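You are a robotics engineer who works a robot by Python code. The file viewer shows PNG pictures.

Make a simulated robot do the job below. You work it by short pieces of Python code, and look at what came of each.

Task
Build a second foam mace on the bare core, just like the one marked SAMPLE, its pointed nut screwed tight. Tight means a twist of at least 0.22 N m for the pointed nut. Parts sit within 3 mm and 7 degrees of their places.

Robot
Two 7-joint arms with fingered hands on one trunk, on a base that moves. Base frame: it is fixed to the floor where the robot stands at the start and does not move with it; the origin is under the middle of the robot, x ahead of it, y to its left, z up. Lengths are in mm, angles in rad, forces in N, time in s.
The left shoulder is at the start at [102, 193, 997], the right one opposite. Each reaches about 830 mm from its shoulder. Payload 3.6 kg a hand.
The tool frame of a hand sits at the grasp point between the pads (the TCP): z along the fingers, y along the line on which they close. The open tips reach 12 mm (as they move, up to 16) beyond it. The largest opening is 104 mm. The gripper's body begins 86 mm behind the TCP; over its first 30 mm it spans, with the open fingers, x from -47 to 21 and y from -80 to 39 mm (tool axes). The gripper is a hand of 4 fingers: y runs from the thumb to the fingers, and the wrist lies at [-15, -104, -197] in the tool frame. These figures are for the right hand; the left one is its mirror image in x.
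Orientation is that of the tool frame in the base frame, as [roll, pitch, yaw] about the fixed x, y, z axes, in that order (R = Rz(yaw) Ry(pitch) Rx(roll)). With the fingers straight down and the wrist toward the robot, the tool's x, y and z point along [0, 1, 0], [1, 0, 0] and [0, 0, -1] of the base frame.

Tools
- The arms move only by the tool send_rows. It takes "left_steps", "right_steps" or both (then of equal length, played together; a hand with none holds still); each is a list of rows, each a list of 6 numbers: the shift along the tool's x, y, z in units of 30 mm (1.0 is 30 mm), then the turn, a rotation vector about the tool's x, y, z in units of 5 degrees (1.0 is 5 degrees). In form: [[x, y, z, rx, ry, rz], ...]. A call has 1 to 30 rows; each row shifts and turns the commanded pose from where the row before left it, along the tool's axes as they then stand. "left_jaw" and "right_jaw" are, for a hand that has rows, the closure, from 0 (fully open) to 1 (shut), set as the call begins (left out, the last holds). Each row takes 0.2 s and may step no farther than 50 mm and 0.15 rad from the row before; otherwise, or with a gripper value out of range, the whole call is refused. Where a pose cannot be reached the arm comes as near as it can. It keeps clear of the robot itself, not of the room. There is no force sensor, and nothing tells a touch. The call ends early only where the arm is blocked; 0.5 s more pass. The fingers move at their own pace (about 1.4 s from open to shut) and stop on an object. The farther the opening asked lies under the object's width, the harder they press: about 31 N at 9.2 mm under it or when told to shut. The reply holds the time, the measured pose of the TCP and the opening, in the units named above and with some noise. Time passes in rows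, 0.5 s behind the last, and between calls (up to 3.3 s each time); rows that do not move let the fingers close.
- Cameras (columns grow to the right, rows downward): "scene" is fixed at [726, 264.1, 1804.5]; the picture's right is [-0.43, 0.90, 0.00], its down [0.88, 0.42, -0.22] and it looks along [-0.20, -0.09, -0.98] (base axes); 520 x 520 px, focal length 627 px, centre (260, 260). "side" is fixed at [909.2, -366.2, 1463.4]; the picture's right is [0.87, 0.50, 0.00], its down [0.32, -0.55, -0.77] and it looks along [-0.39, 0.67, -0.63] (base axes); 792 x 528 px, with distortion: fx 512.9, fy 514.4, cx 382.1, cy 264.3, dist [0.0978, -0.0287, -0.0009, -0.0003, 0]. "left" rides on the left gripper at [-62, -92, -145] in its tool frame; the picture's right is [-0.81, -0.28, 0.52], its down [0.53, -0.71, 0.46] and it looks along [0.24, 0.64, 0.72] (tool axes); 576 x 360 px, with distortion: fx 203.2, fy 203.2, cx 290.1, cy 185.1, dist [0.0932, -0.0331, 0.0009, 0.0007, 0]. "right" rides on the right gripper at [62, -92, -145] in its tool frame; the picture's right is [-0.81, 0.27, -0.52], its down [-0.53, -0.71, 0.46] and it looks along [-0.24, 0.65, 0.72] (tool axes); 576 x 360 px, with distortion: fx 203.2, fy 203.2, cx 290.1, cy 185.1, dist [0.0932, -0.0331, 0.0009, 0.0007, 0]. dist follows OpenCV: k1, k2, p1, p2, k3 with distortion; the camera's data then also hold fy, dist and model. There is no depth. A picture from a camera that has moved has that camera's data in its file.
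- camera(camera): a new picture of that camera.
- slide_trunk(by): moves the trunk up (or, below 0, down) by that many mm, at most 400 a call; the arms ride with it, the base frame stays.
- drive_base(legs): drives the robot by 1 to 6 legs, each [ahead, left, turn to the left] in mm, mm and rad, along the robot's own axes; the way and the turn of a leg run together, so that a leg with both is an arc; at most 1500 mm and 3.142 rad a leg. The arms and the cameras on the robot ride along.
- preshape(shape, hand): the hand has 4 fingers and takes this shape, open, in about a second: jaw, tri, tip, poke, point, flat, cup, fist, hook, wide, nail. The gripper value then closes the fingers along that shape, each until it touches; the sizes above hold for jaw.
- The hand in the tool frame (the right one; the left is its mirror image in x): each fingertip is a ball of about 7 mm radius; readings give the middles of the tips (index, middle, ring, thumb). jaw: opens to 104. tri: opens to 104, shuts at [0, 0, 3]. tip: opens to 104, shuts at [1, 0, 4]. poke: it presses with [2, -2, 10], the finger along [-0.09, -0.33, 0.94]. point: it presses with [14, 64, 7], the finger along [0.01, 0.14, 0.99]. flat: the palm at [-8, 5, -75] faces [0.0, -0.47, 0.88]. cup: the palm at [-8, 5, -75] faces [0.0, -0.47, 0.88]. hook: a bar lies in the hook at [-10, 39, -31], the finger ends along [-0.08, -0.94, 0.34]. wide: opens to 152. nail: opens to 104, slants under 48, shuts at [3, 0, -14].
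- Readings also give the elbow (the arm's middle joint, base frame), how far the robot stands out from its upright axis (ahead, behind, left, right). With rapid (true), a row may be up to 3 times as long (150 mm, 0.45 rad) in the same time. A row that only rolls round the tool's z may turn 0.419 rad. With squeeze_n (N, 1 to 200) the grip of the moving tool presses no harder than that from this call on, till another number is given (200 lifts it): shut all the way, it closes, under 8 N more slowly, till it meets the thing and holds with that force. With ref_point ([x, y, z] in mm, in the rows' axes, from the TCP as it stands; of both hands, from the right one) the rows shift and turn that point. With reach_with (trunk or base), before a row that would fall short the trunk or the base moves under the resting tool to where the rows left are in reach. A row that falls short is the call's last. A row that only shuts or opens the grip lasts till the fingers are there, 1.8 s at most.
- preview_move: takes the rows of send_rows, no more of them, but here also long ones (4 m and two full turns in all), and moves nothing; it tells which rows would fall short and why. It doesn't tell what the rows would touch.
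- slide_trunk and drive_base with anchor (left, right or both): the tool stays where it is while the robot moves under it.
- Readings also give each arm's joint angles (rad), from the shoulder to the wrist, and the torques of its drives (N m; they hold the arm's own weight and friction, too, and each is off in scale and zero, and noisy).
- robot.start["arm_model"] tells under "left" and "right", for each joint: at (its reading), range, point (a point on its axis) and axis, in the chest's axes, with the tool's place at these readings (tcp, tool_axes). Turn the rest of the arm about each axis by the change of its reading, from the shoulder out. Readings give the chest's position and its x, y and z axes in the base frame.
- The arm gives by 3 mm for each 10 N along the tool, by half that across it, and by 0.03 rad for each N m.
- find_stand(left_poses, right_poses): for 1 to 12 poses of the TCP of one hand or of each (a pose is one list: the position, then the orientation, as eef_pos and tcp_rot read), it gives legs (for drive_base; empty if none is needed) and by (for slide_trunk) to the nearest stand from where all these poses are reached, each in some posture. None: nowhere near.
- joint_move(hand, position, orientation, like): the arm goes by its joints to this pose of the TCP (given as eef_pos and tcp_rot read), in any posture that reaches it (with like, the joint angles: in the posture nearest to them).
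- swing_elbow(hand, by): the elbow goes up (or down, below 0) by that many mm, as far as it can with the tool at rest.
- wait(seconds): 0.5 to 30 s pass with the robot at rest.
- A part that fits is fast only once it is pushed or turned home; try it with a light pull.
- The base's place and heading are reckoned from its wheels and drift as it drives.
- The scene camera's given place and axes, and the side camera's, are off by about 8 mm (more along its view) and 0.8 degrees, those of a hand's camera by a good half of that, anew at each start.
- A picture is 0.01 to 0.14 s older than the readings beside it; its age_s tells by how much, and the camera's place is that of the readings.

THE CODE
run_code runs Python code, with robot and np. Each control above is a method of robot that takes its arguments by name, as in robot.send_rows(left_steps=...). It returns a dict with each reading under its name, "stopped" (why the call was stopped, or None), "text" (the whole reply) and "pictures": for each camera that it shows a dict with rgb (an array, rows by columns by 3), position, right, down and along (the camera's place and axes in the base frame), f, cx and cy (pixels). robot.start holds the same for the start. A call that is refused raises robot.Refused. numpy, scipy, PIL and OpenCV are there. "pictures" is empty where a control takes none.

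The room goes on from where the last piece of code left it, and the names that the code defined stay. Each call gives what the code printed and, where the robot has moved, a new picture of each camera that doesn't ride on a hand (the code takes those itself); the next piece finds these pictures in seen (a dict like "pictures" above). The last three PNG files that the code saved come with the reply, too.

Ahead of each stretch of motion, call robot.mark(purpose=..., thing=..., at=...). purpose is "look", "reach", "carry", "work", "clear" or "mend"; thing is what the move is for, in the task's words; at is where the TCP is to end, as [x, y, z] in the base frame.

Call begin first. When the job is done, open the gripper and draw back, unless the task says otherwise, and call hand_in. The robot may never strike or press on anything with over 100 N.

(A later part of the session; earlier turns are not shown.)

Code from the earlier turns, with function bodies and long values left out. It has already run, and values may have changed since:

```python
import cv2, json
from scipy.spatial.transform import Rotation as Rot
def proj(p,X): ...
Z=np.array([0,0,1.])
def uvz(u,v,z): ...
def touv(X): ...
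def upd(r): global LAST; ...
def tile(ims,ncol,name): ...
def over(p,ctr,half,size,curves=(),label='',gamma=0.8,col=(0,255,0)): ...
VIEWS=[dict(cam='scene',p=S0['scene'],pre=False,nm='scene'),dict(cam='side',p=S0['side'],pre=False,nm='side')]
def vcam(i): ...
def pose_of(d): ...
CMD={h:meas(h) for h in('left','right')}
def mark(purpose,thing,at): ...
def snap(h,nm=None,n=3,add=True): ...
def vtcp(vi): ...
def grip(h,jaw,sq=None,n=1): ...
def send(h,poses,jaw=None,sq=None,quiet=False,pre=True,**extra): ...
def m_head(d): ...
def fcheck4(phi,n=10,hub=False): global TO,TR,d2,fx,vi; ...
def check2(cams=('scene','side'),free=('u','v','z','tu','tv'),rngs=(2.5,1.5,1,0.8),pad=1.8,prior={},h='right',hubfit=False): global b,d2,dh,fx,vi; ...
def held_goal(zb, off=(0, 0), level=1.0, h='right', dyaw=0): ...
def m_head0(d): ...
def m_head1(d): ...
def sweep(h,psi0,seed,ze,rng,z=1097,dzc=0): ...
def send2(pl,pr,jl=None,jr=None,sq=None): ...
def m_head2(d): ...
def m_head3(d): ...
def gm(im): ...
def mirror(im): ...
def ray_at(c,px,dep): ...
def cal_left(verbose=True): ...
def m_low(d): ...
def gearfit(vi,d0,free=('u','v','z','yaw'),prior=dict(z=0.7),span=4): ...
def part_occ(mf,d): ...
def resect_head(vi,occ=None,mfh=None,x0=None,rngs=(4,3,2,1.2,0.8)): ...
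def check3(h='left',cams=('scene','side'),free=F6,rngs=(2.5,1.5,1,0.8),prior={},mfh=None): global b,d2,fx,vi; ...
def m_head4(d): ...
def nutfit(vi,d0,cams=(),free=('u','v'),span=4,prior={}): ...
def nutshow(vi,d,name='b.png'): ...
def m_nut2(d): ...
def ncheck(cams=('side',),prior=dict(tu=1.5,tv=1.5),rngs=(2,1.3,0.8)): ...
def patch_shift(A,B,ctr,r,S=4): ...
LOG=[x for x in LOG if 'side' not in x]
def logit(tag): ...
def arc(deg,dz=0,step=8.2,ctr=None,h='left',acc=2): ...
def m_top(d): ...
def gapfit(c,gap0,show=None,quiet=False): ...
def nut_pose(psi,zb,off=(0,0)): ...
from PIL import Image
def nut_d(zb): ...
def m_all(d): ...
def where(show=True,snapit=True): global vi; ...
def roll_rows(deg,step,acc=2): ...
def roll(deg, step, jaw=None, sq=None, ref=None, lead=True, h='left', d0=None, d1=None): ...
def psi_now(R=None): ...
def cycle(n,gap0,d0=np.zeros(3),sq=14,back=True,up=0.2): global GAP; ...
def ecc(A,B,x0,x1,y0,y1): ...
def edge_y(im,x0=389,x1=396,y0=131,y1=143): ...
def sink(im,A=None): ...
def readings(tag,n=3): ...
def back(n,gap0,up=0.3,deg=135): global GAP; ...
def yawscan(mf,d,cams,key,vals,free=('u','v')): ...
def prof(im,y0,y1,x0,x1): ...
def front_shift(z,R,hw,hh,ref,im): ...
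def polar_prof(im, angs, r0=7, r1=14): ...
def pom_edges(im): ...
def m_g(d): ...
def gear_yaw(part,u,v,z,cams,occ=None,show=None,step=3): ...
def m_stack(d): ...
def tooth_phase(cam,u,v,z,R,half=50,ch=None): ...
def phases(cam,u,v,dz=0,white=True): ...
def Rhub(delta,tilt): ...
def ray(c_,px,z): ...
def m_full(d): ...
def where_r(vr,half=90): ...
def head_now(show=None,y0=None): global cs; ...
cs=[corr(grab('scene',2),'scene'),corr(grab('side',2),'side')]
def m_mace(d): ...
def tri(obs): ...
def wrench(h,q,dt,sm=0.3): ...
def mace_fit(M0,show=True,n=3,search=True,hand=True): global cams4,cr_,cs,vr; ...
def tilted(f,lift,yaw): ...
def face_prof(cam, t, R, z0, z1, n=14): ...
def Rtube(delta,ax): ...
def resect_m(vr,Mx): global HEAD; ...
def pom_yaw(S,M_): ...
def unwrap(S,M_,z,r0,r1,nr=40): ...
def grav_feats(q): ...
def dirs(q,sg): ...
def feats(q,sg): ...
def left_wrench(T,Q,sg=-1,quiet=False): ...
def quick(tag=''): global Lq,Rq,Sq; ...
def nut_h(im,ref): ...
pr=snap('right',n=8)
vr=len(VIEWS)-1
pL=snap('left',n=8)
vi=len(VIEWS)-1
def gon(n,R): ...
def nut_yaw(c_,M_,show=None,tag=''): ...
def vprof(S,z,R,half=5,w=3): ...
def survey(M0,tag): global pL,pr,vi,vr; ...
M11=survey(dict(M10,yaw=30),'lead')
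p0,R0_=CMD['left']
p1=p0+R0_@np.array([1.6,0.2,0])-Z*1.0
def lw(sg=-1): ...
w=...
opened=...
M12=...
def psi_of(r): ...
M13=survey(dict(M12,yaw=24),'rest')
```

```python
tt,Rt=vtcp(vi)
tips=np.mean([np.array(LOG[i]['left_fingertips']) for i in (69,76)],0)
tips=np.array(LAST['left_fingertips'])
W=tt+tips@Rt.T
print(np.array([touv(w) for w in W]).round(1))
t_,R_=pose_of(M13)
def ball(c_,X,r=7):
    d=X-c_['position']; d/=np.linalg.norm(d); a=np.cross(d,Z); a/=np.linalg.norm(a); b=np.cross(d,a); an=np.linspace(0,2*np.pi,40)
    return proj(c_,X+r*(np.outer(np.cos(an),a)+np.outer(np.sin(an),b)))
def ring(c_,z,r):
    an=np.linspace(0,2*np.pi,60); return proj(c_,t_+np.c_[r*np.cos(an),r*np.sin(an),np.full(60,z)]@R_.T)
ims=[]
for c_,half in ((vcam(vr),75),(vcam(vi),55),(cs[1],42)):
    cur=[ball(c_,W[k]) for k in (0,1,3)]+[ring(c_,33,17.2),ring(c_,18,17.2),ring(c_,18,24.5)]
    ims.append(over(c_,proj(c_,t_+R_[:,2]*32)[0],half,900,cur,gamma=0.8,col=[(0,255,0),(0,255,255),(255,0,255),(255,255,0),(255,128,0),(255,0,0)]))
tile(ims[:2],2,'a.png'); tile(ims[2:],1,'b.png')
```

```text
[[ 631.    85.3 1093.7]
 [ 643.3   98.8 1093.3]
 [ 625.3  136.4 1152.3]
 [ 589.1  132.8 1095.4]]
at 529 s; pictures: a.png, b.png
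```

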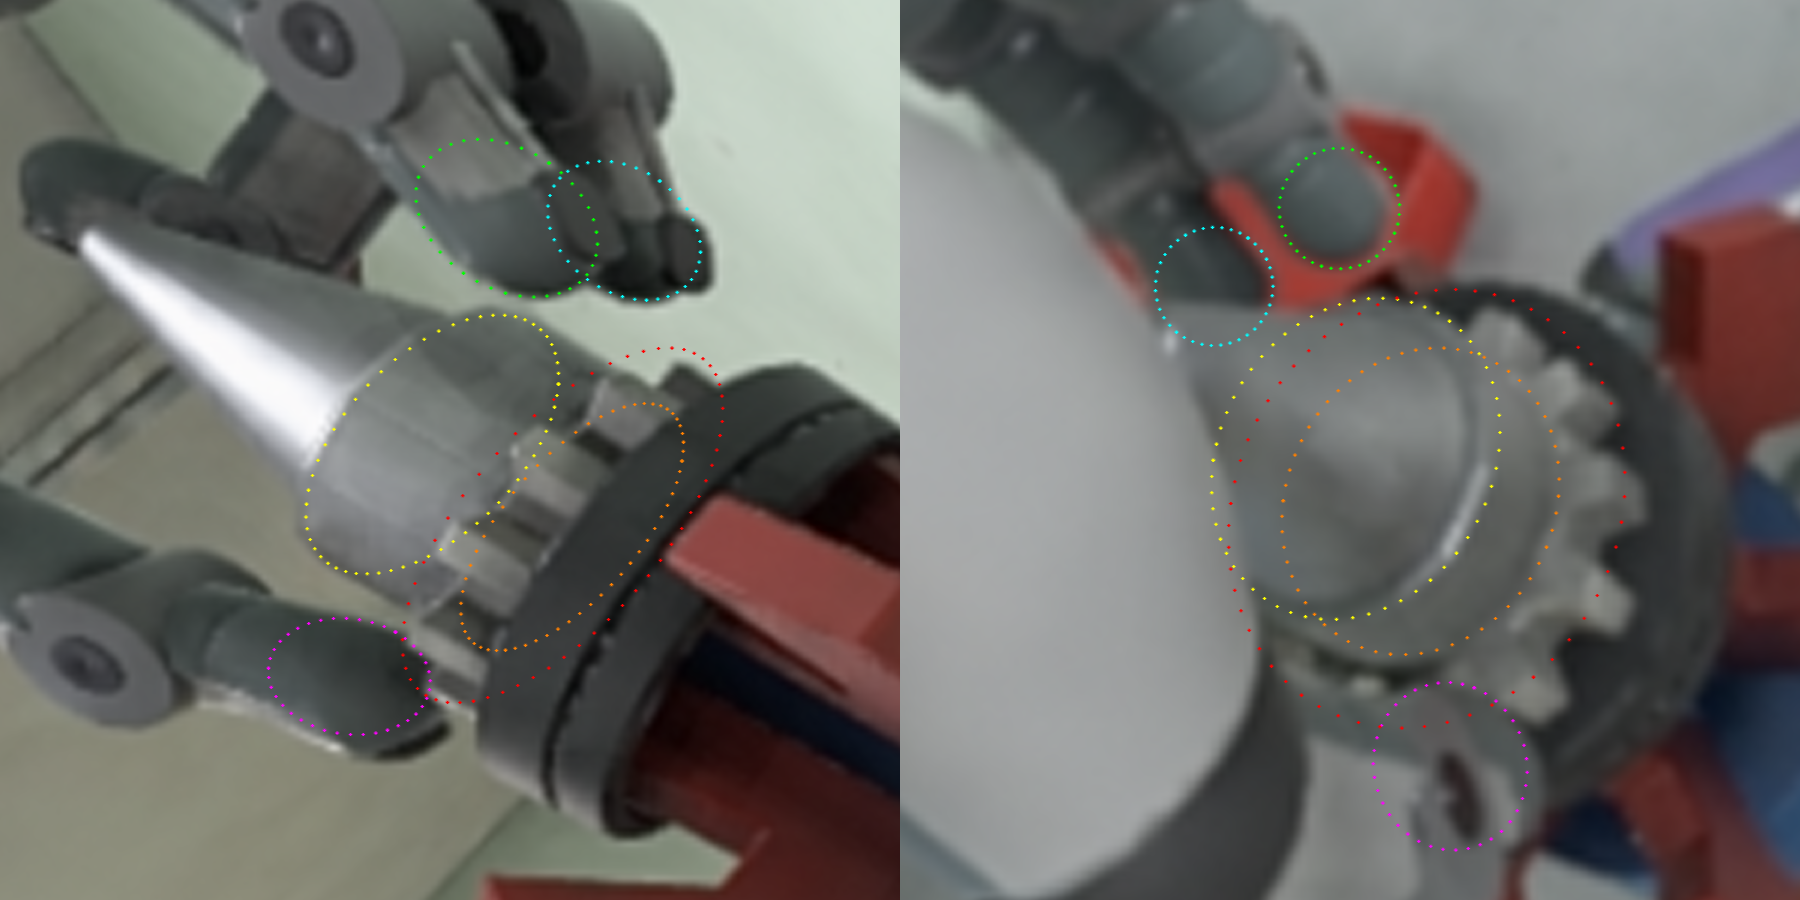

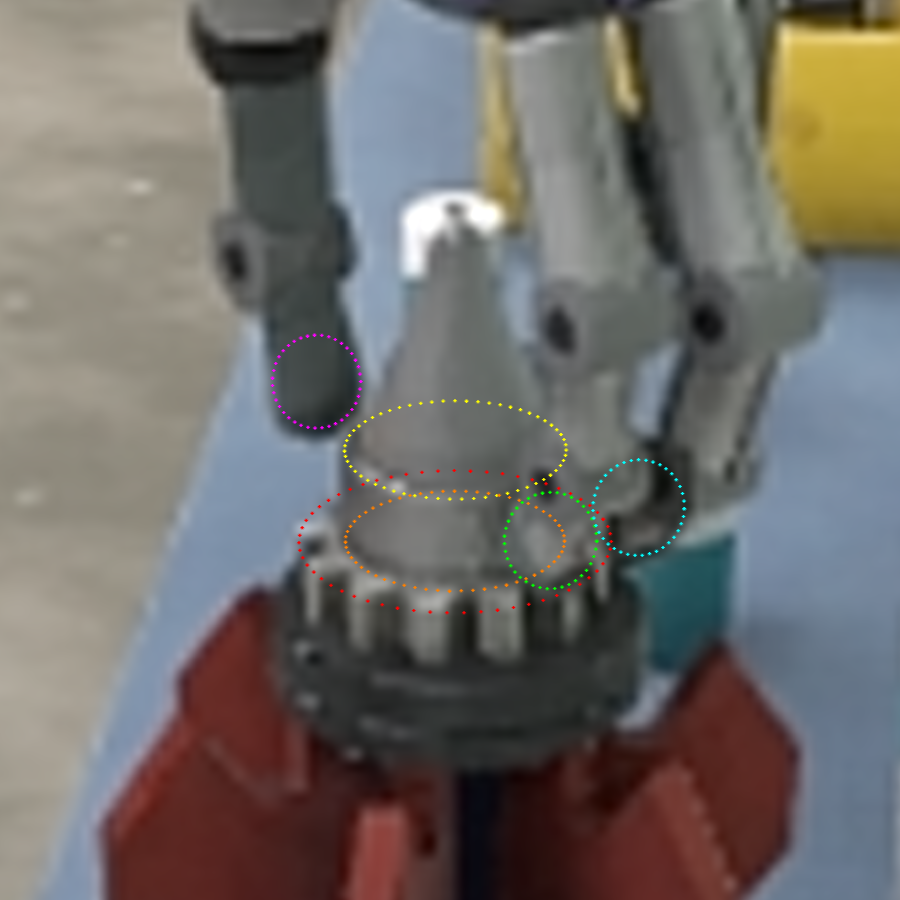

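```python
c_=vcam(vr)
ims=[]
def toolgrid(c_,x0,ys,zs):
    return [proj(c_,tt+np.array([[x0,y,z] for y in ys for z in zs])@Rt.T)]
# rectify the picture on the planes in which thumb and index move
def rect(c_,x0,y0,y1,z0,z1,s=22):
    yy,zz=np.meshgrid(np.arange(y0,y1,1/s),np.arange(z0,z1,1/s)); P=tt+np.c_[np.full(yy.size,x0),yy.ravel(),zz.ravel()]@Rt.T
    uv=proj(c_,P).astype(np.float32); im=cv2.remap(np.asarray(c_['rgb'],np.float32),uv[:,0].reshape(yy.shape),uv[:,1].reshape(yy.shape),cv2.INTER_CUBIC)
    im=(255*np.clip(im/255,0,1)**0.6).astype(np.uint8).copy()
    for y in range(int(np.ceil(y0/5))*5,int(y1),5):
        for z in range(int(np.ceil(z0/5))*5,int(z1),5):
            cv2.circle(im,(int((y-y0)*s),int((z-z0)*s)),2,(255,255,0),-1)
        cv2.putText(im,str(y),(int((y-y0)*s)-8,14),cv2.FONT_HERSHEY_SIMPLEX,0.5,(255,0,0),1)
    for z in range(int(np.ceil(z0/5))*5,int(z1),5): cv2.putText(im,str(z),(2,int((z-z0)*s)+4),cv2.FONT_HERSHEY_SIMPLEX,0.5,(255,0,0),1)
    return im
print('view dir in tool',(Rt.T@(tt-c_['position'])).round(0),(Rt.T@(tt-cs[1]['position'])).round(0))
a=rect(c_,0,-52,-12,-25,22); cv2.circle(a,(int((-32.4+52)*22),int((2.1+25)*22)),7*22,(255,0,255),1)
b=rect(c_,-8.9,12,52,-25,22); cv2.circle(b,(int((30.3-12)*22),int((4.1+25)*22)),7*22,(0,255,0),1)
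tile([a,b],2,'a.png')
print([(i,v['cam'],round(float(v['p'].get('age_s',0)),2)) for i,v in enumerate(VIEWS) if i>145])
```

```text
view dir in tool [154. -78. -85.] [ 560. -587.  363.]
[(146, 'right', 0.03), (147, 'right', 0.02), (148, 'right', 0.05), (149, 'left', 0.04), (150, 'right', 0.03), (151, 'left', 0.05), (152, 'right', 0.03), (153, 'right', 0.03), (154, 'left', 0.02), (155, 'right', 0.02), (156, 'right', 0.02), (157, 'left', 0.04), (158, 'right', 0.02), (159, 'right', 0.02), (160, 'left', 0.04), (161, 'right', 0.02), (162, 'right', 0.02), (163, 'left', 0.04)]
at 529 s; pictures: a.png
```

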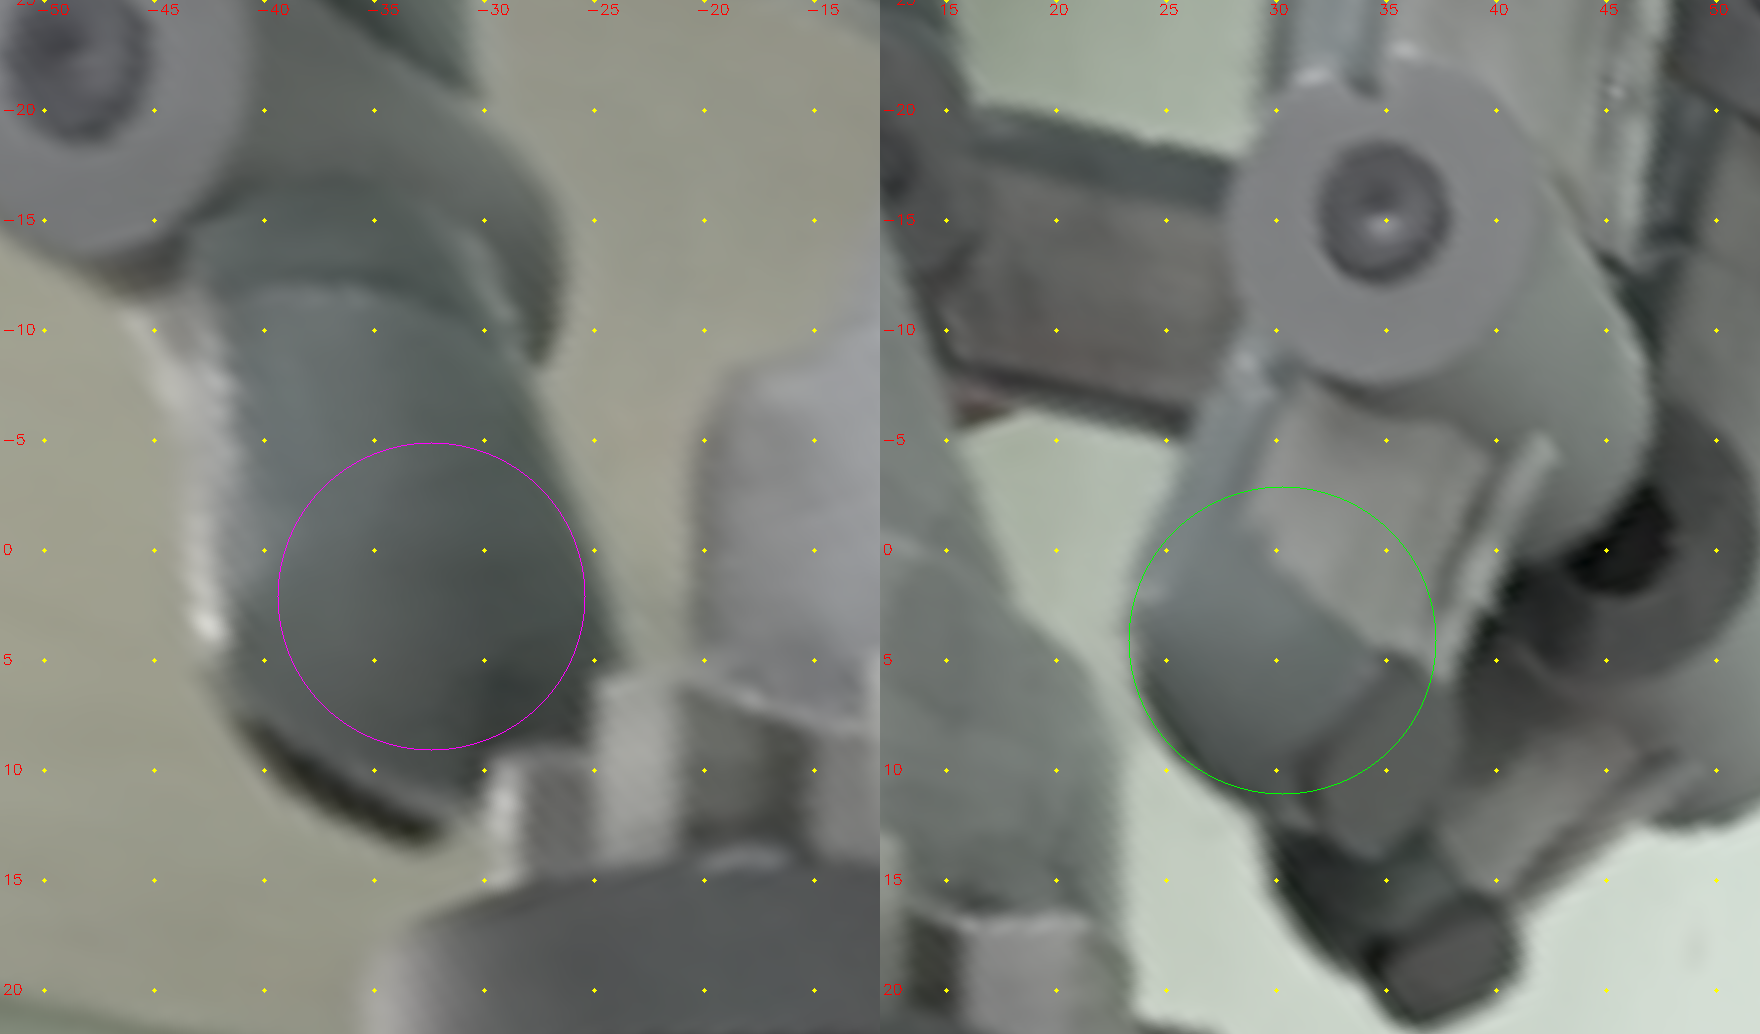

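```python
p,R=CMD['left']; tgt=uvz(615.8,112.1,1092.4)
mark('reach','pointed nut',tgt)
send('left',[(tgt,R)])
pL=snap('left',n=4); vi=len(VIEWS)-1; im=resect_m(vi,M13)
t_,R_=pose_of(M13); nb=t_+R_[:,2]*(M13['zw']+0.3); tt,Rt=vtcp(vi); print('nut bottom in tool',(Rt.T@(nb-tt)).round(2))
pr=snap('right',n=6); vr=len(VIEWS)-1; resect_m(vr,M13)
W=tt+np.array(LAST['left_fingertips'])@Rt.T; print(np.array([touv(w) for w in W]).round(1))
c_=vcam(vr); cur=[ball(c_,W[k]) for k in (0,1,3)]+[ring(c_,33,17.2),ring(c_,18,24.5)]
tile([over(c_,proj(c_,t_+R_[:,2]*32)[0],75,900,cur,gamma=0.8,col=[(0,255,0),(0,255,255),(255,0,255),(255,255,0),(255,0,0)]),cv2.resize(im,(900,900))],2,'a.png')
w=lw()
```

```text
{"left joints allow a turn about the tool's z of": [3.491, -2.967]}
left t=529.7 uvz [ 613.7  112.1 1093.4] err [-2.1 -0.   1. ] [-0.52  0.1   0.35] open 48.1 tips [-8.9, 30.3, 4.1] [0.0, -32.4, 2.1] 
   q [ 2.44  0.89 -1.66  2.24  1.54 -1.05  0.66] elbow [ 434.  460. 1276.] chest z 1198.5
Traceback (most recent call last):
  File "code183", line 10, in m_head4
    def m_head4(d): return m_head2(d)+[Off(p,[d['wu'],d['wv'],d['zw']],rz(d['yw'])) for p in m_gear(PART['white'][1])]
                           ~~~~~~~^^^
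  File "code169", line 4, in m_head2
    def m_head2(d): return m_head0(d)+[Tube(-d['h'],-d['hs'],d['Ro'])]
                           ~~~~~~~^^^
  File "code162", line 5, in m_head0
    o=list(m_hub(d)[0:1])
           ~~~~~^^^
  File "code14", line 52, in m_hub
    return [Tube(zt,0,d['Rs'],n=28),Prism(hexp(d['af']),-5,0,ne=2,hole=True),Tube(-d['h'],zt,d['Ro'],n=48,ns=4)]+[Prism(rect(d['s0'],d['s1'],-d['sw']/2,d['sw']/2,60*i),zt-5,zt,ne=[3,2,3,2],hole=True) for i in range(6)]
                                                                                                                        ~~~~^^^^^^^^^^^^^^^^^^^^^^^^^^^^^^^^^^^^^^^^^^^
TypeError: rect() missing 1 required positional argument: 'z1'
at 530 s; pictures: scene, side
```

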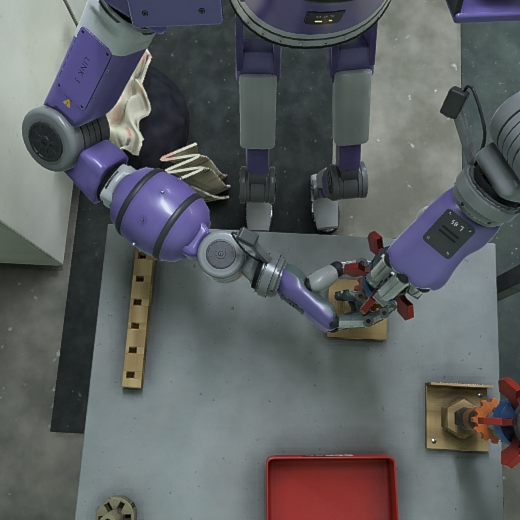

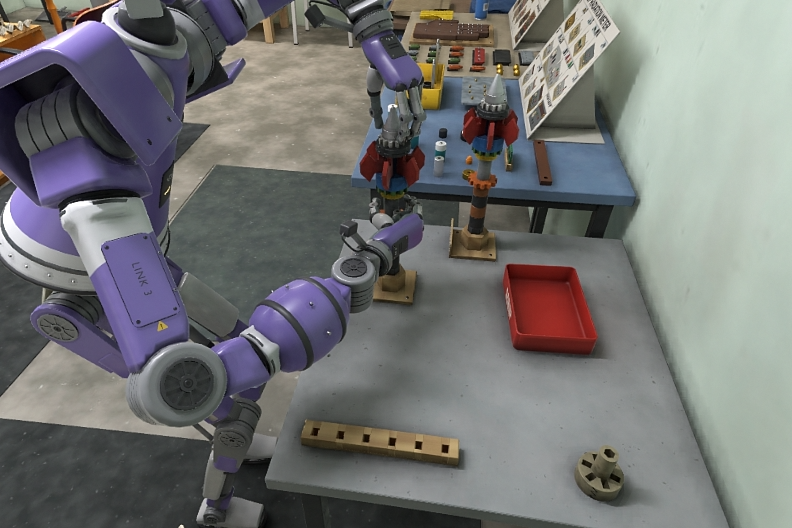

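```python
import linecache, ast
rectify_=rect; ring_=ring; ball_=ball
found={}
for n in range(0,186):
    L=linecache.getlines('code%d'%n)
    if not L: continue
    try: T=ast.parse(''.join(L))
    except Exception: continue
    for node in T.body:
        if isinstance(node,ast.FunctionDef) and node.name in('rect','ring','ball'):
            found.setdefault(node.name,[]).append((n,ast.get_source_segment(''.join(L),node)))
for k,v in found.items():
    for n,s in v: print(n,s[:400])
```

```text
14 def rect(x0,x1,y0,y1,a=0): return np.array([[x0,y0],[x1,y0],[x1,y1],[x0,y1]])@rodr(Z,np.radians(a))[:2,:2].T
at 530 s; pictures: none, as the robot has not moved
```

```python
exec(found['rect'][0][1])
im=resect_m(vi,M13)
t_,R_=pose_of(M13); nb=t_+R_[:,2]*(M13['zw']+0.3); tt,Rt=vtcp(vi); print('nut bottom in tool',(Rt.T@(nb-tt)).round(2))
pr=snap('right',n=6); vr=len(VIEWS)-1; resect_m(vr,M13)
W=tt+np.array(LAST['left_fingertips'])@Rt.T; print(np.array([touv(w) for w in W]).round(1))
c_=vcam(vr); cur=[ball_(c_,W[k]) for k in (0,1,3)]+[ring_(c_,33,17.2),ring_(c_,18,24.5)]
tile([over(c_,proj(c_,t_+R_[:,2]*32)[0],75,900,cur,gamma=0.8,col=[(0,255,0),(0,255,255),(255,0,255),(255,255,0),(255,0,0)]),cv2.resize(im,(900,900))],2,'a.png')
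w=lw()
```

```text
resect [ 0.81  0.51 -3.01  1.13 -0.77  1.29] score 208 of 394
true tcp [ 612.21  110.17 1094.49] cmd [ 615.8  112.1 1092.4] meas [ 613.71  112.08 1093.4 ] dR true-cmd [-0.54 -0.02  0.35]
nut bottom in tool [ 1.5   0.82 13.56]
resect [-0.81  1.33 -0.13  0.18 -1.89 -0.73] score 218 of 416
true tcp [614.92 114.63 951.13] cmd [615.76 114.27 951.27] meas [616.69 116.14 950.8 ] dR true-cmd [ 0.19  0.04 -0.1 ]
[[ 629.4   83.6 1090.6]
 [ 641.7   97.2 1090.2]
 [ 623.8  134.8 1149.2]
 [ 587.6  131.3 1092.2]]
  tips [-8.9, 30.3, 4.1] [9.4, 30.8, 4.4] [0.0, -32.4, 2.1] force tool [ 0.2 -1.4 -1.3] Mz -0.062 +- 0.054 dt [-0.57 -0.44  0.1   0.29 -0.18  0.06  0.05]
at 530 s; pictures: a.png
```

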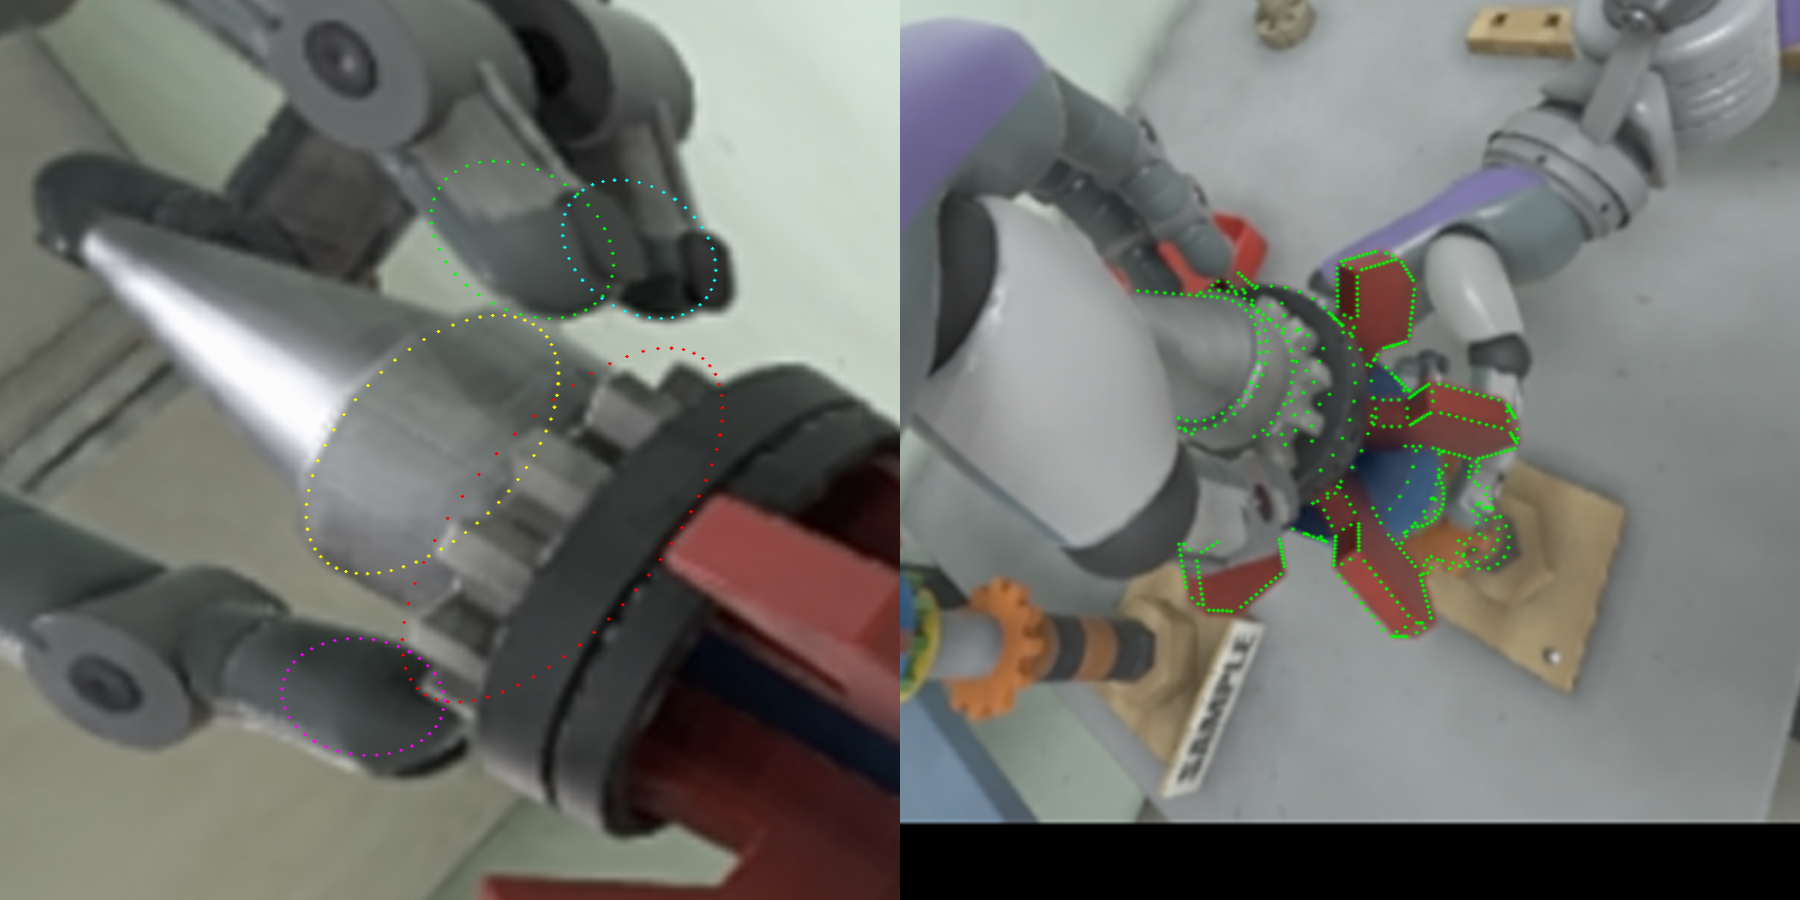

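```python
p,R=CMD['left']; tgt=p+R@np.array([1.2,0,1.0])
mark('work','pointed nut',tgt)
send('left',[(tgt,R),(tgt,R)],0.79,14)
w=lw()
if w[2]>6: grip('left',0.54)
pr=snap('right',n=6); vr=len(VIEWS)-1; resect_m(vr,M13); c_=vcam(vr)
tile([over(c_,proj(c_,t_+R_[:,2]*32)[0],75,900,[ring_(c_,33,17.2)],gamma=0.8),over(cs[1],proj(cs[1],nb)[0],42,900,[],gamma=0.8)][:1],1,'a.png')
```

```text
{"left joints allow a turn about the tool's z of": [3.491, -2.967]}
left t=530.6 uvz [ 615.5  112.6 1092.9] err [-1.1 -0.4  1.5] [-0.52  0.1   0.35] open 31.7 tips [-9.8, 21.1, 2.6] [-0.5, -19.0, 1.6] 
   q [ 2.43  0.89 -1.66  2.24  1.54 -1.05  0.66] elbow [ 434.  459. 1275.] chest z 1198.5
  tips [-9.8, 21.1, 2.6] [8.7, 20.9, 3.4] [-0.5, -19.0, 1.6] force tool [ 0.  -0.6 -0.8] Mz 0.006 +- 0.054 dt [-0.2   0.51 -0.22  0.54 -0.14  0.06 -0.01]
resect [-1.24  0.52 -0.    0.42 -0.71 -2.34] score 227 of 446
true tcp [615.7  114.49 951.58] cmd [615.76 114.27 951.27] meas [616.74 116.01 950.7 ] dR true-cmd [ 0.1  -0.03 -0.14]
at 531 s; pictures: scene, side, a.png
```

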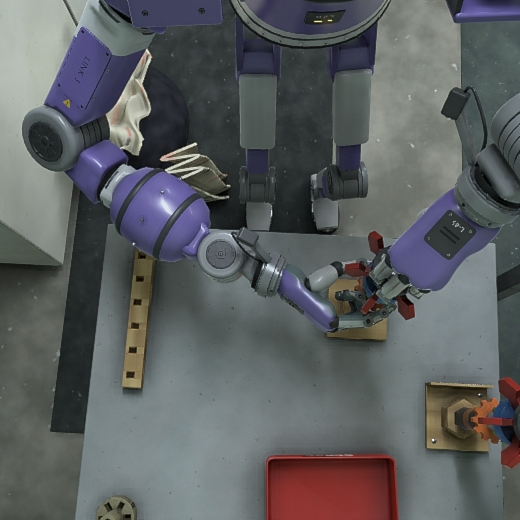

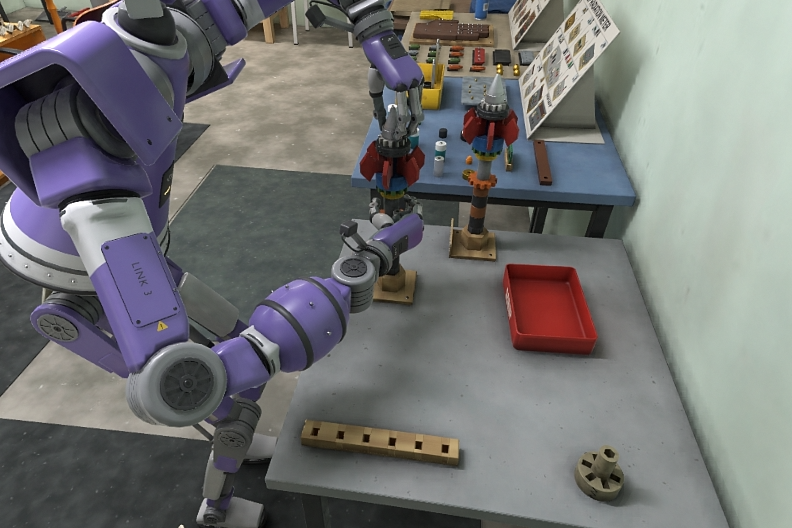

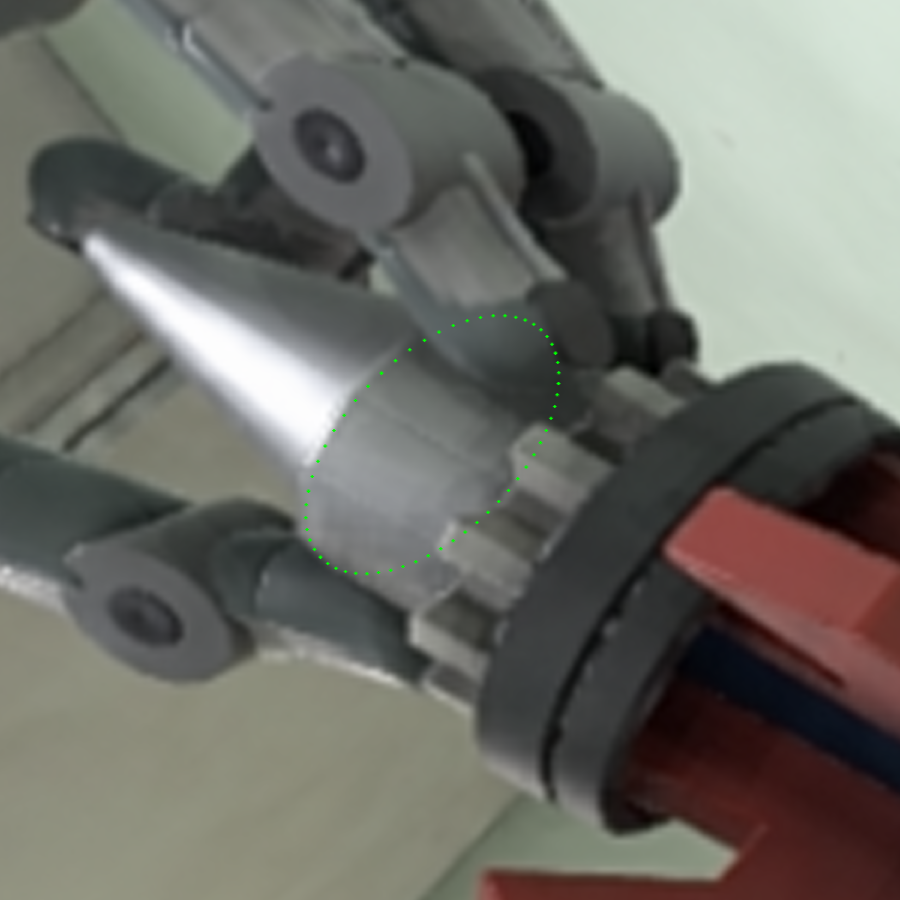

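```python
n0=len(LOG)
roll(-24,8,ref=[-0.4,-0.5,0])
w=lw()
if w[2]>9: grip('left',0.54)
else:
    pr=snap('right',n=4); vr=len(VIEWS)-1; resect_m(vr,M13); c_=vcam(vr)
    tile([over(c_,proj(c_,t_+R_[:,2]*32)[0],75,900,[ring_(c_,33,17.2)],gamma=0.8)],1,'a.png')
```

```text
left t=532.1 uvz [ 613.9  110.7 1094.5] err [-2.6 -2.   3.1] [-0.77  0.08  0.4 ] open 25.5 tips [-7.6, 17.4, 3.0] [-4.5, -15.7, 1.5] 
   q [ 2.32  0.9  -1.59  2.1   1.84 -1.01  0.  ] elbow [ 439.  464. 1259.] chest z 1202.5
   tq [9.24, -1.8, 5.19, 0.55, -0.2, 0.27, -0.19]
  tips [-7.6, 17.4, 3.0] [10.5, 19.9, 4.2] [-4.5, -15.7, 1.5] force tool [-0.5 -1.1 -6.1] Mz 0.132 +- 0.057 dt [-2.01 -1.01 -1.93  0.53 -0.22 -0.45 -0.17]
resect [-0.5   0.65  0.19 -0.48  0.03  0.7 ] score 197 of 389
true tcp [613.58 115.66 951.19] cmd [615.76 114.27 951.27] meas [616.41 115.72 950.8 ] dR true-cmd [ 0.04  0.11 -0.11]
at 532 s; pictures: scene, side, a.png
```

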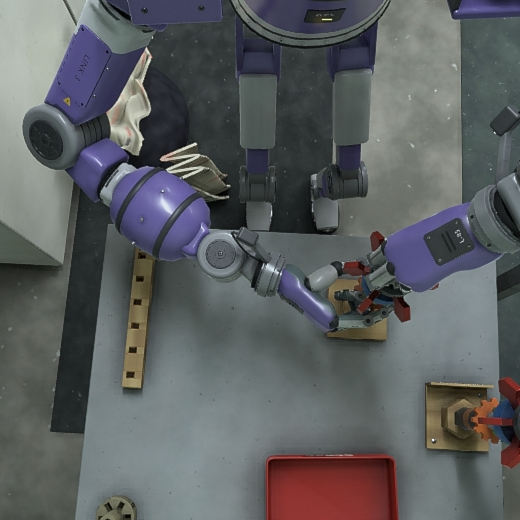

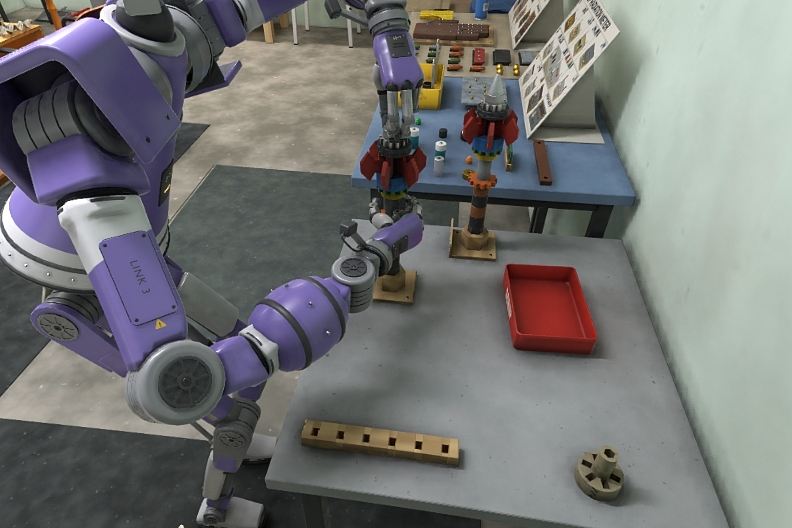

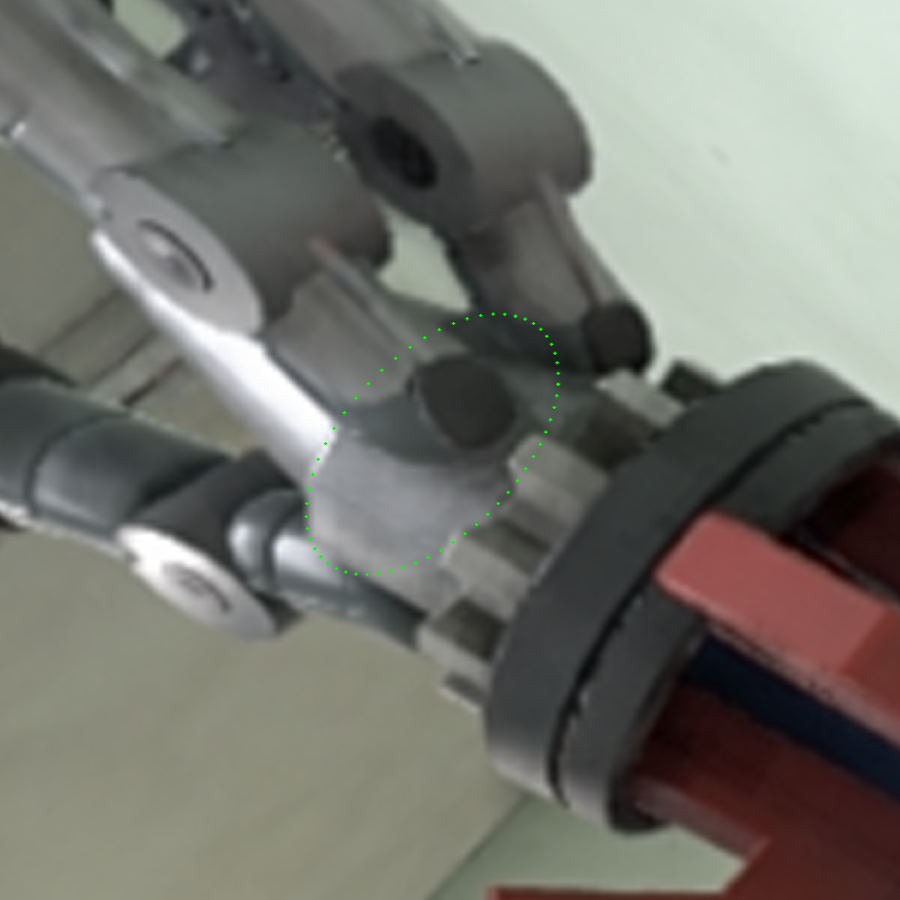

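```python
M14=survey(dict(M13,yaw=23),'C')
tt,Rt=vtcp(vi); t_,R_=pose_of(M14)
W=tt+np.array(LAST['left_fingertips'])@Rt.T; print(np.array([touv(w) for w in W]).round(1))
Q=(W-t_)@R_; print('r,z of balls',np.hypot(Q[:,0],Q[:,1]).round(1),Q[:,2].round(1),'az',np.degrees(np.arctan2(Q[:,1],Q[:,0])).round(1))
ims=[]
for c_,half in ((vcam(vr),60),(vcam(vi),50)):
    cur=[ball_(c_,W[k]) for k in (0,1,3)]+[ring_(c_,33,17.2),ring_(c_,18,17.2)]
    ims.append(over(c_,proj(c_,t_+R_[:,2]*30)[0],half,900,cur,gamma=0.7,col=[(0,255,0),(0,255,255),(255,0,255),(255,255,0),(255,128,0)]))
tile(ims,2,'b.png')
print({k:LAST[k] for k in LAST if k.startswith('left')})
```

```text
[696, 697, 697, 611, 377]
u=615.85(0.02) v=110.05(0.04) z=1062.82(0.02) tu=0.39(0.03) tv=0.43(0.02) yaw=19.25(0.03) n [460, 747, 519] cost 0.84
pommel top [613.9 111.8 801.6]
right tips r,z [(np.float64(31.1), np.float64(-112.1)), (np.float64(27.0), np.float64(-112.4))]
orange -11.5 (0.03) green 6.4 (0.23) white -7.6 (0.39)
resect [ 0.08 -0.07  0.02  0.01 -0.6  -0.04] score 279 of 489
true tcp [614.39 115.17 951.26] cmd [615.76 114.27 951.27] meas [616.41 115.72 950.8 ] dR true-cmd [ 0.07  0.05 -0.1 ]
C corner at 8.6 (amp 0.003) best 24 [0.63, 0.64, 0.66, 0.67, 0.67, 0.67, 0.66, 0.71, 0.63, 0.63, 0.62, 0.62, 0.76, 0.68, 0.62] [-5.7  3.2  0.4 -0.3]
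resect [ 1.43 -1.95 -0.13  0.92  0.26  2.13] score 268 of 459
true tcp [ 612.93  109.13 1094.91] cmd [ 616.52  112.75 1091.4 ] meas [ 613.89  110.7  1094.5 ] dR true-cmd [-0.64  0.    0.3 ]
nut bottom [ 616.   109.9 1081. ] in tool [ 3.17  0.44 13.86] by reading [ 1.66  1.44 13.48]
[[ 613.5   90.1 1092.1]
 [ 630.9   95.6 1090.9]
 [ 634.3  124.6 1160.9]
 [ 602.2  121.4 1093.3]]
r,z of balls [19.9 20.6 23.3 18.1] [29.4 28.2 98.1 30.3] az [-116.7  -63.1   21.5  121.1]
{'left_eef_pos': [524.8, 337.2, 1094.5], 'left_tcp_rot': [3.13, 0.007, 0.836], 'left_opening': 25.5, 'left_shape': 'tri', 'left_fingertips': [[-7.6, 17.4, 3.0], [10.5, 19.9, 4.2], [25.6, -4.2, -66.2], [-4.5, -15.7, 1.5]], 'left_joint angles': [2.318, 0.897, -1.587, 2.096, 1.843, -1.007, 0.005], 'left_joint torques': [9.24, -1.8, 5.19, 0.55, -0.2, 0.27, -0.19], 'left_elbow': [228.0, 596.2, 1258.6], "left joints allow a turn about the tool's z of": [2.967, -3.491]}
at 532 s; pictures: a.png, b.png
```

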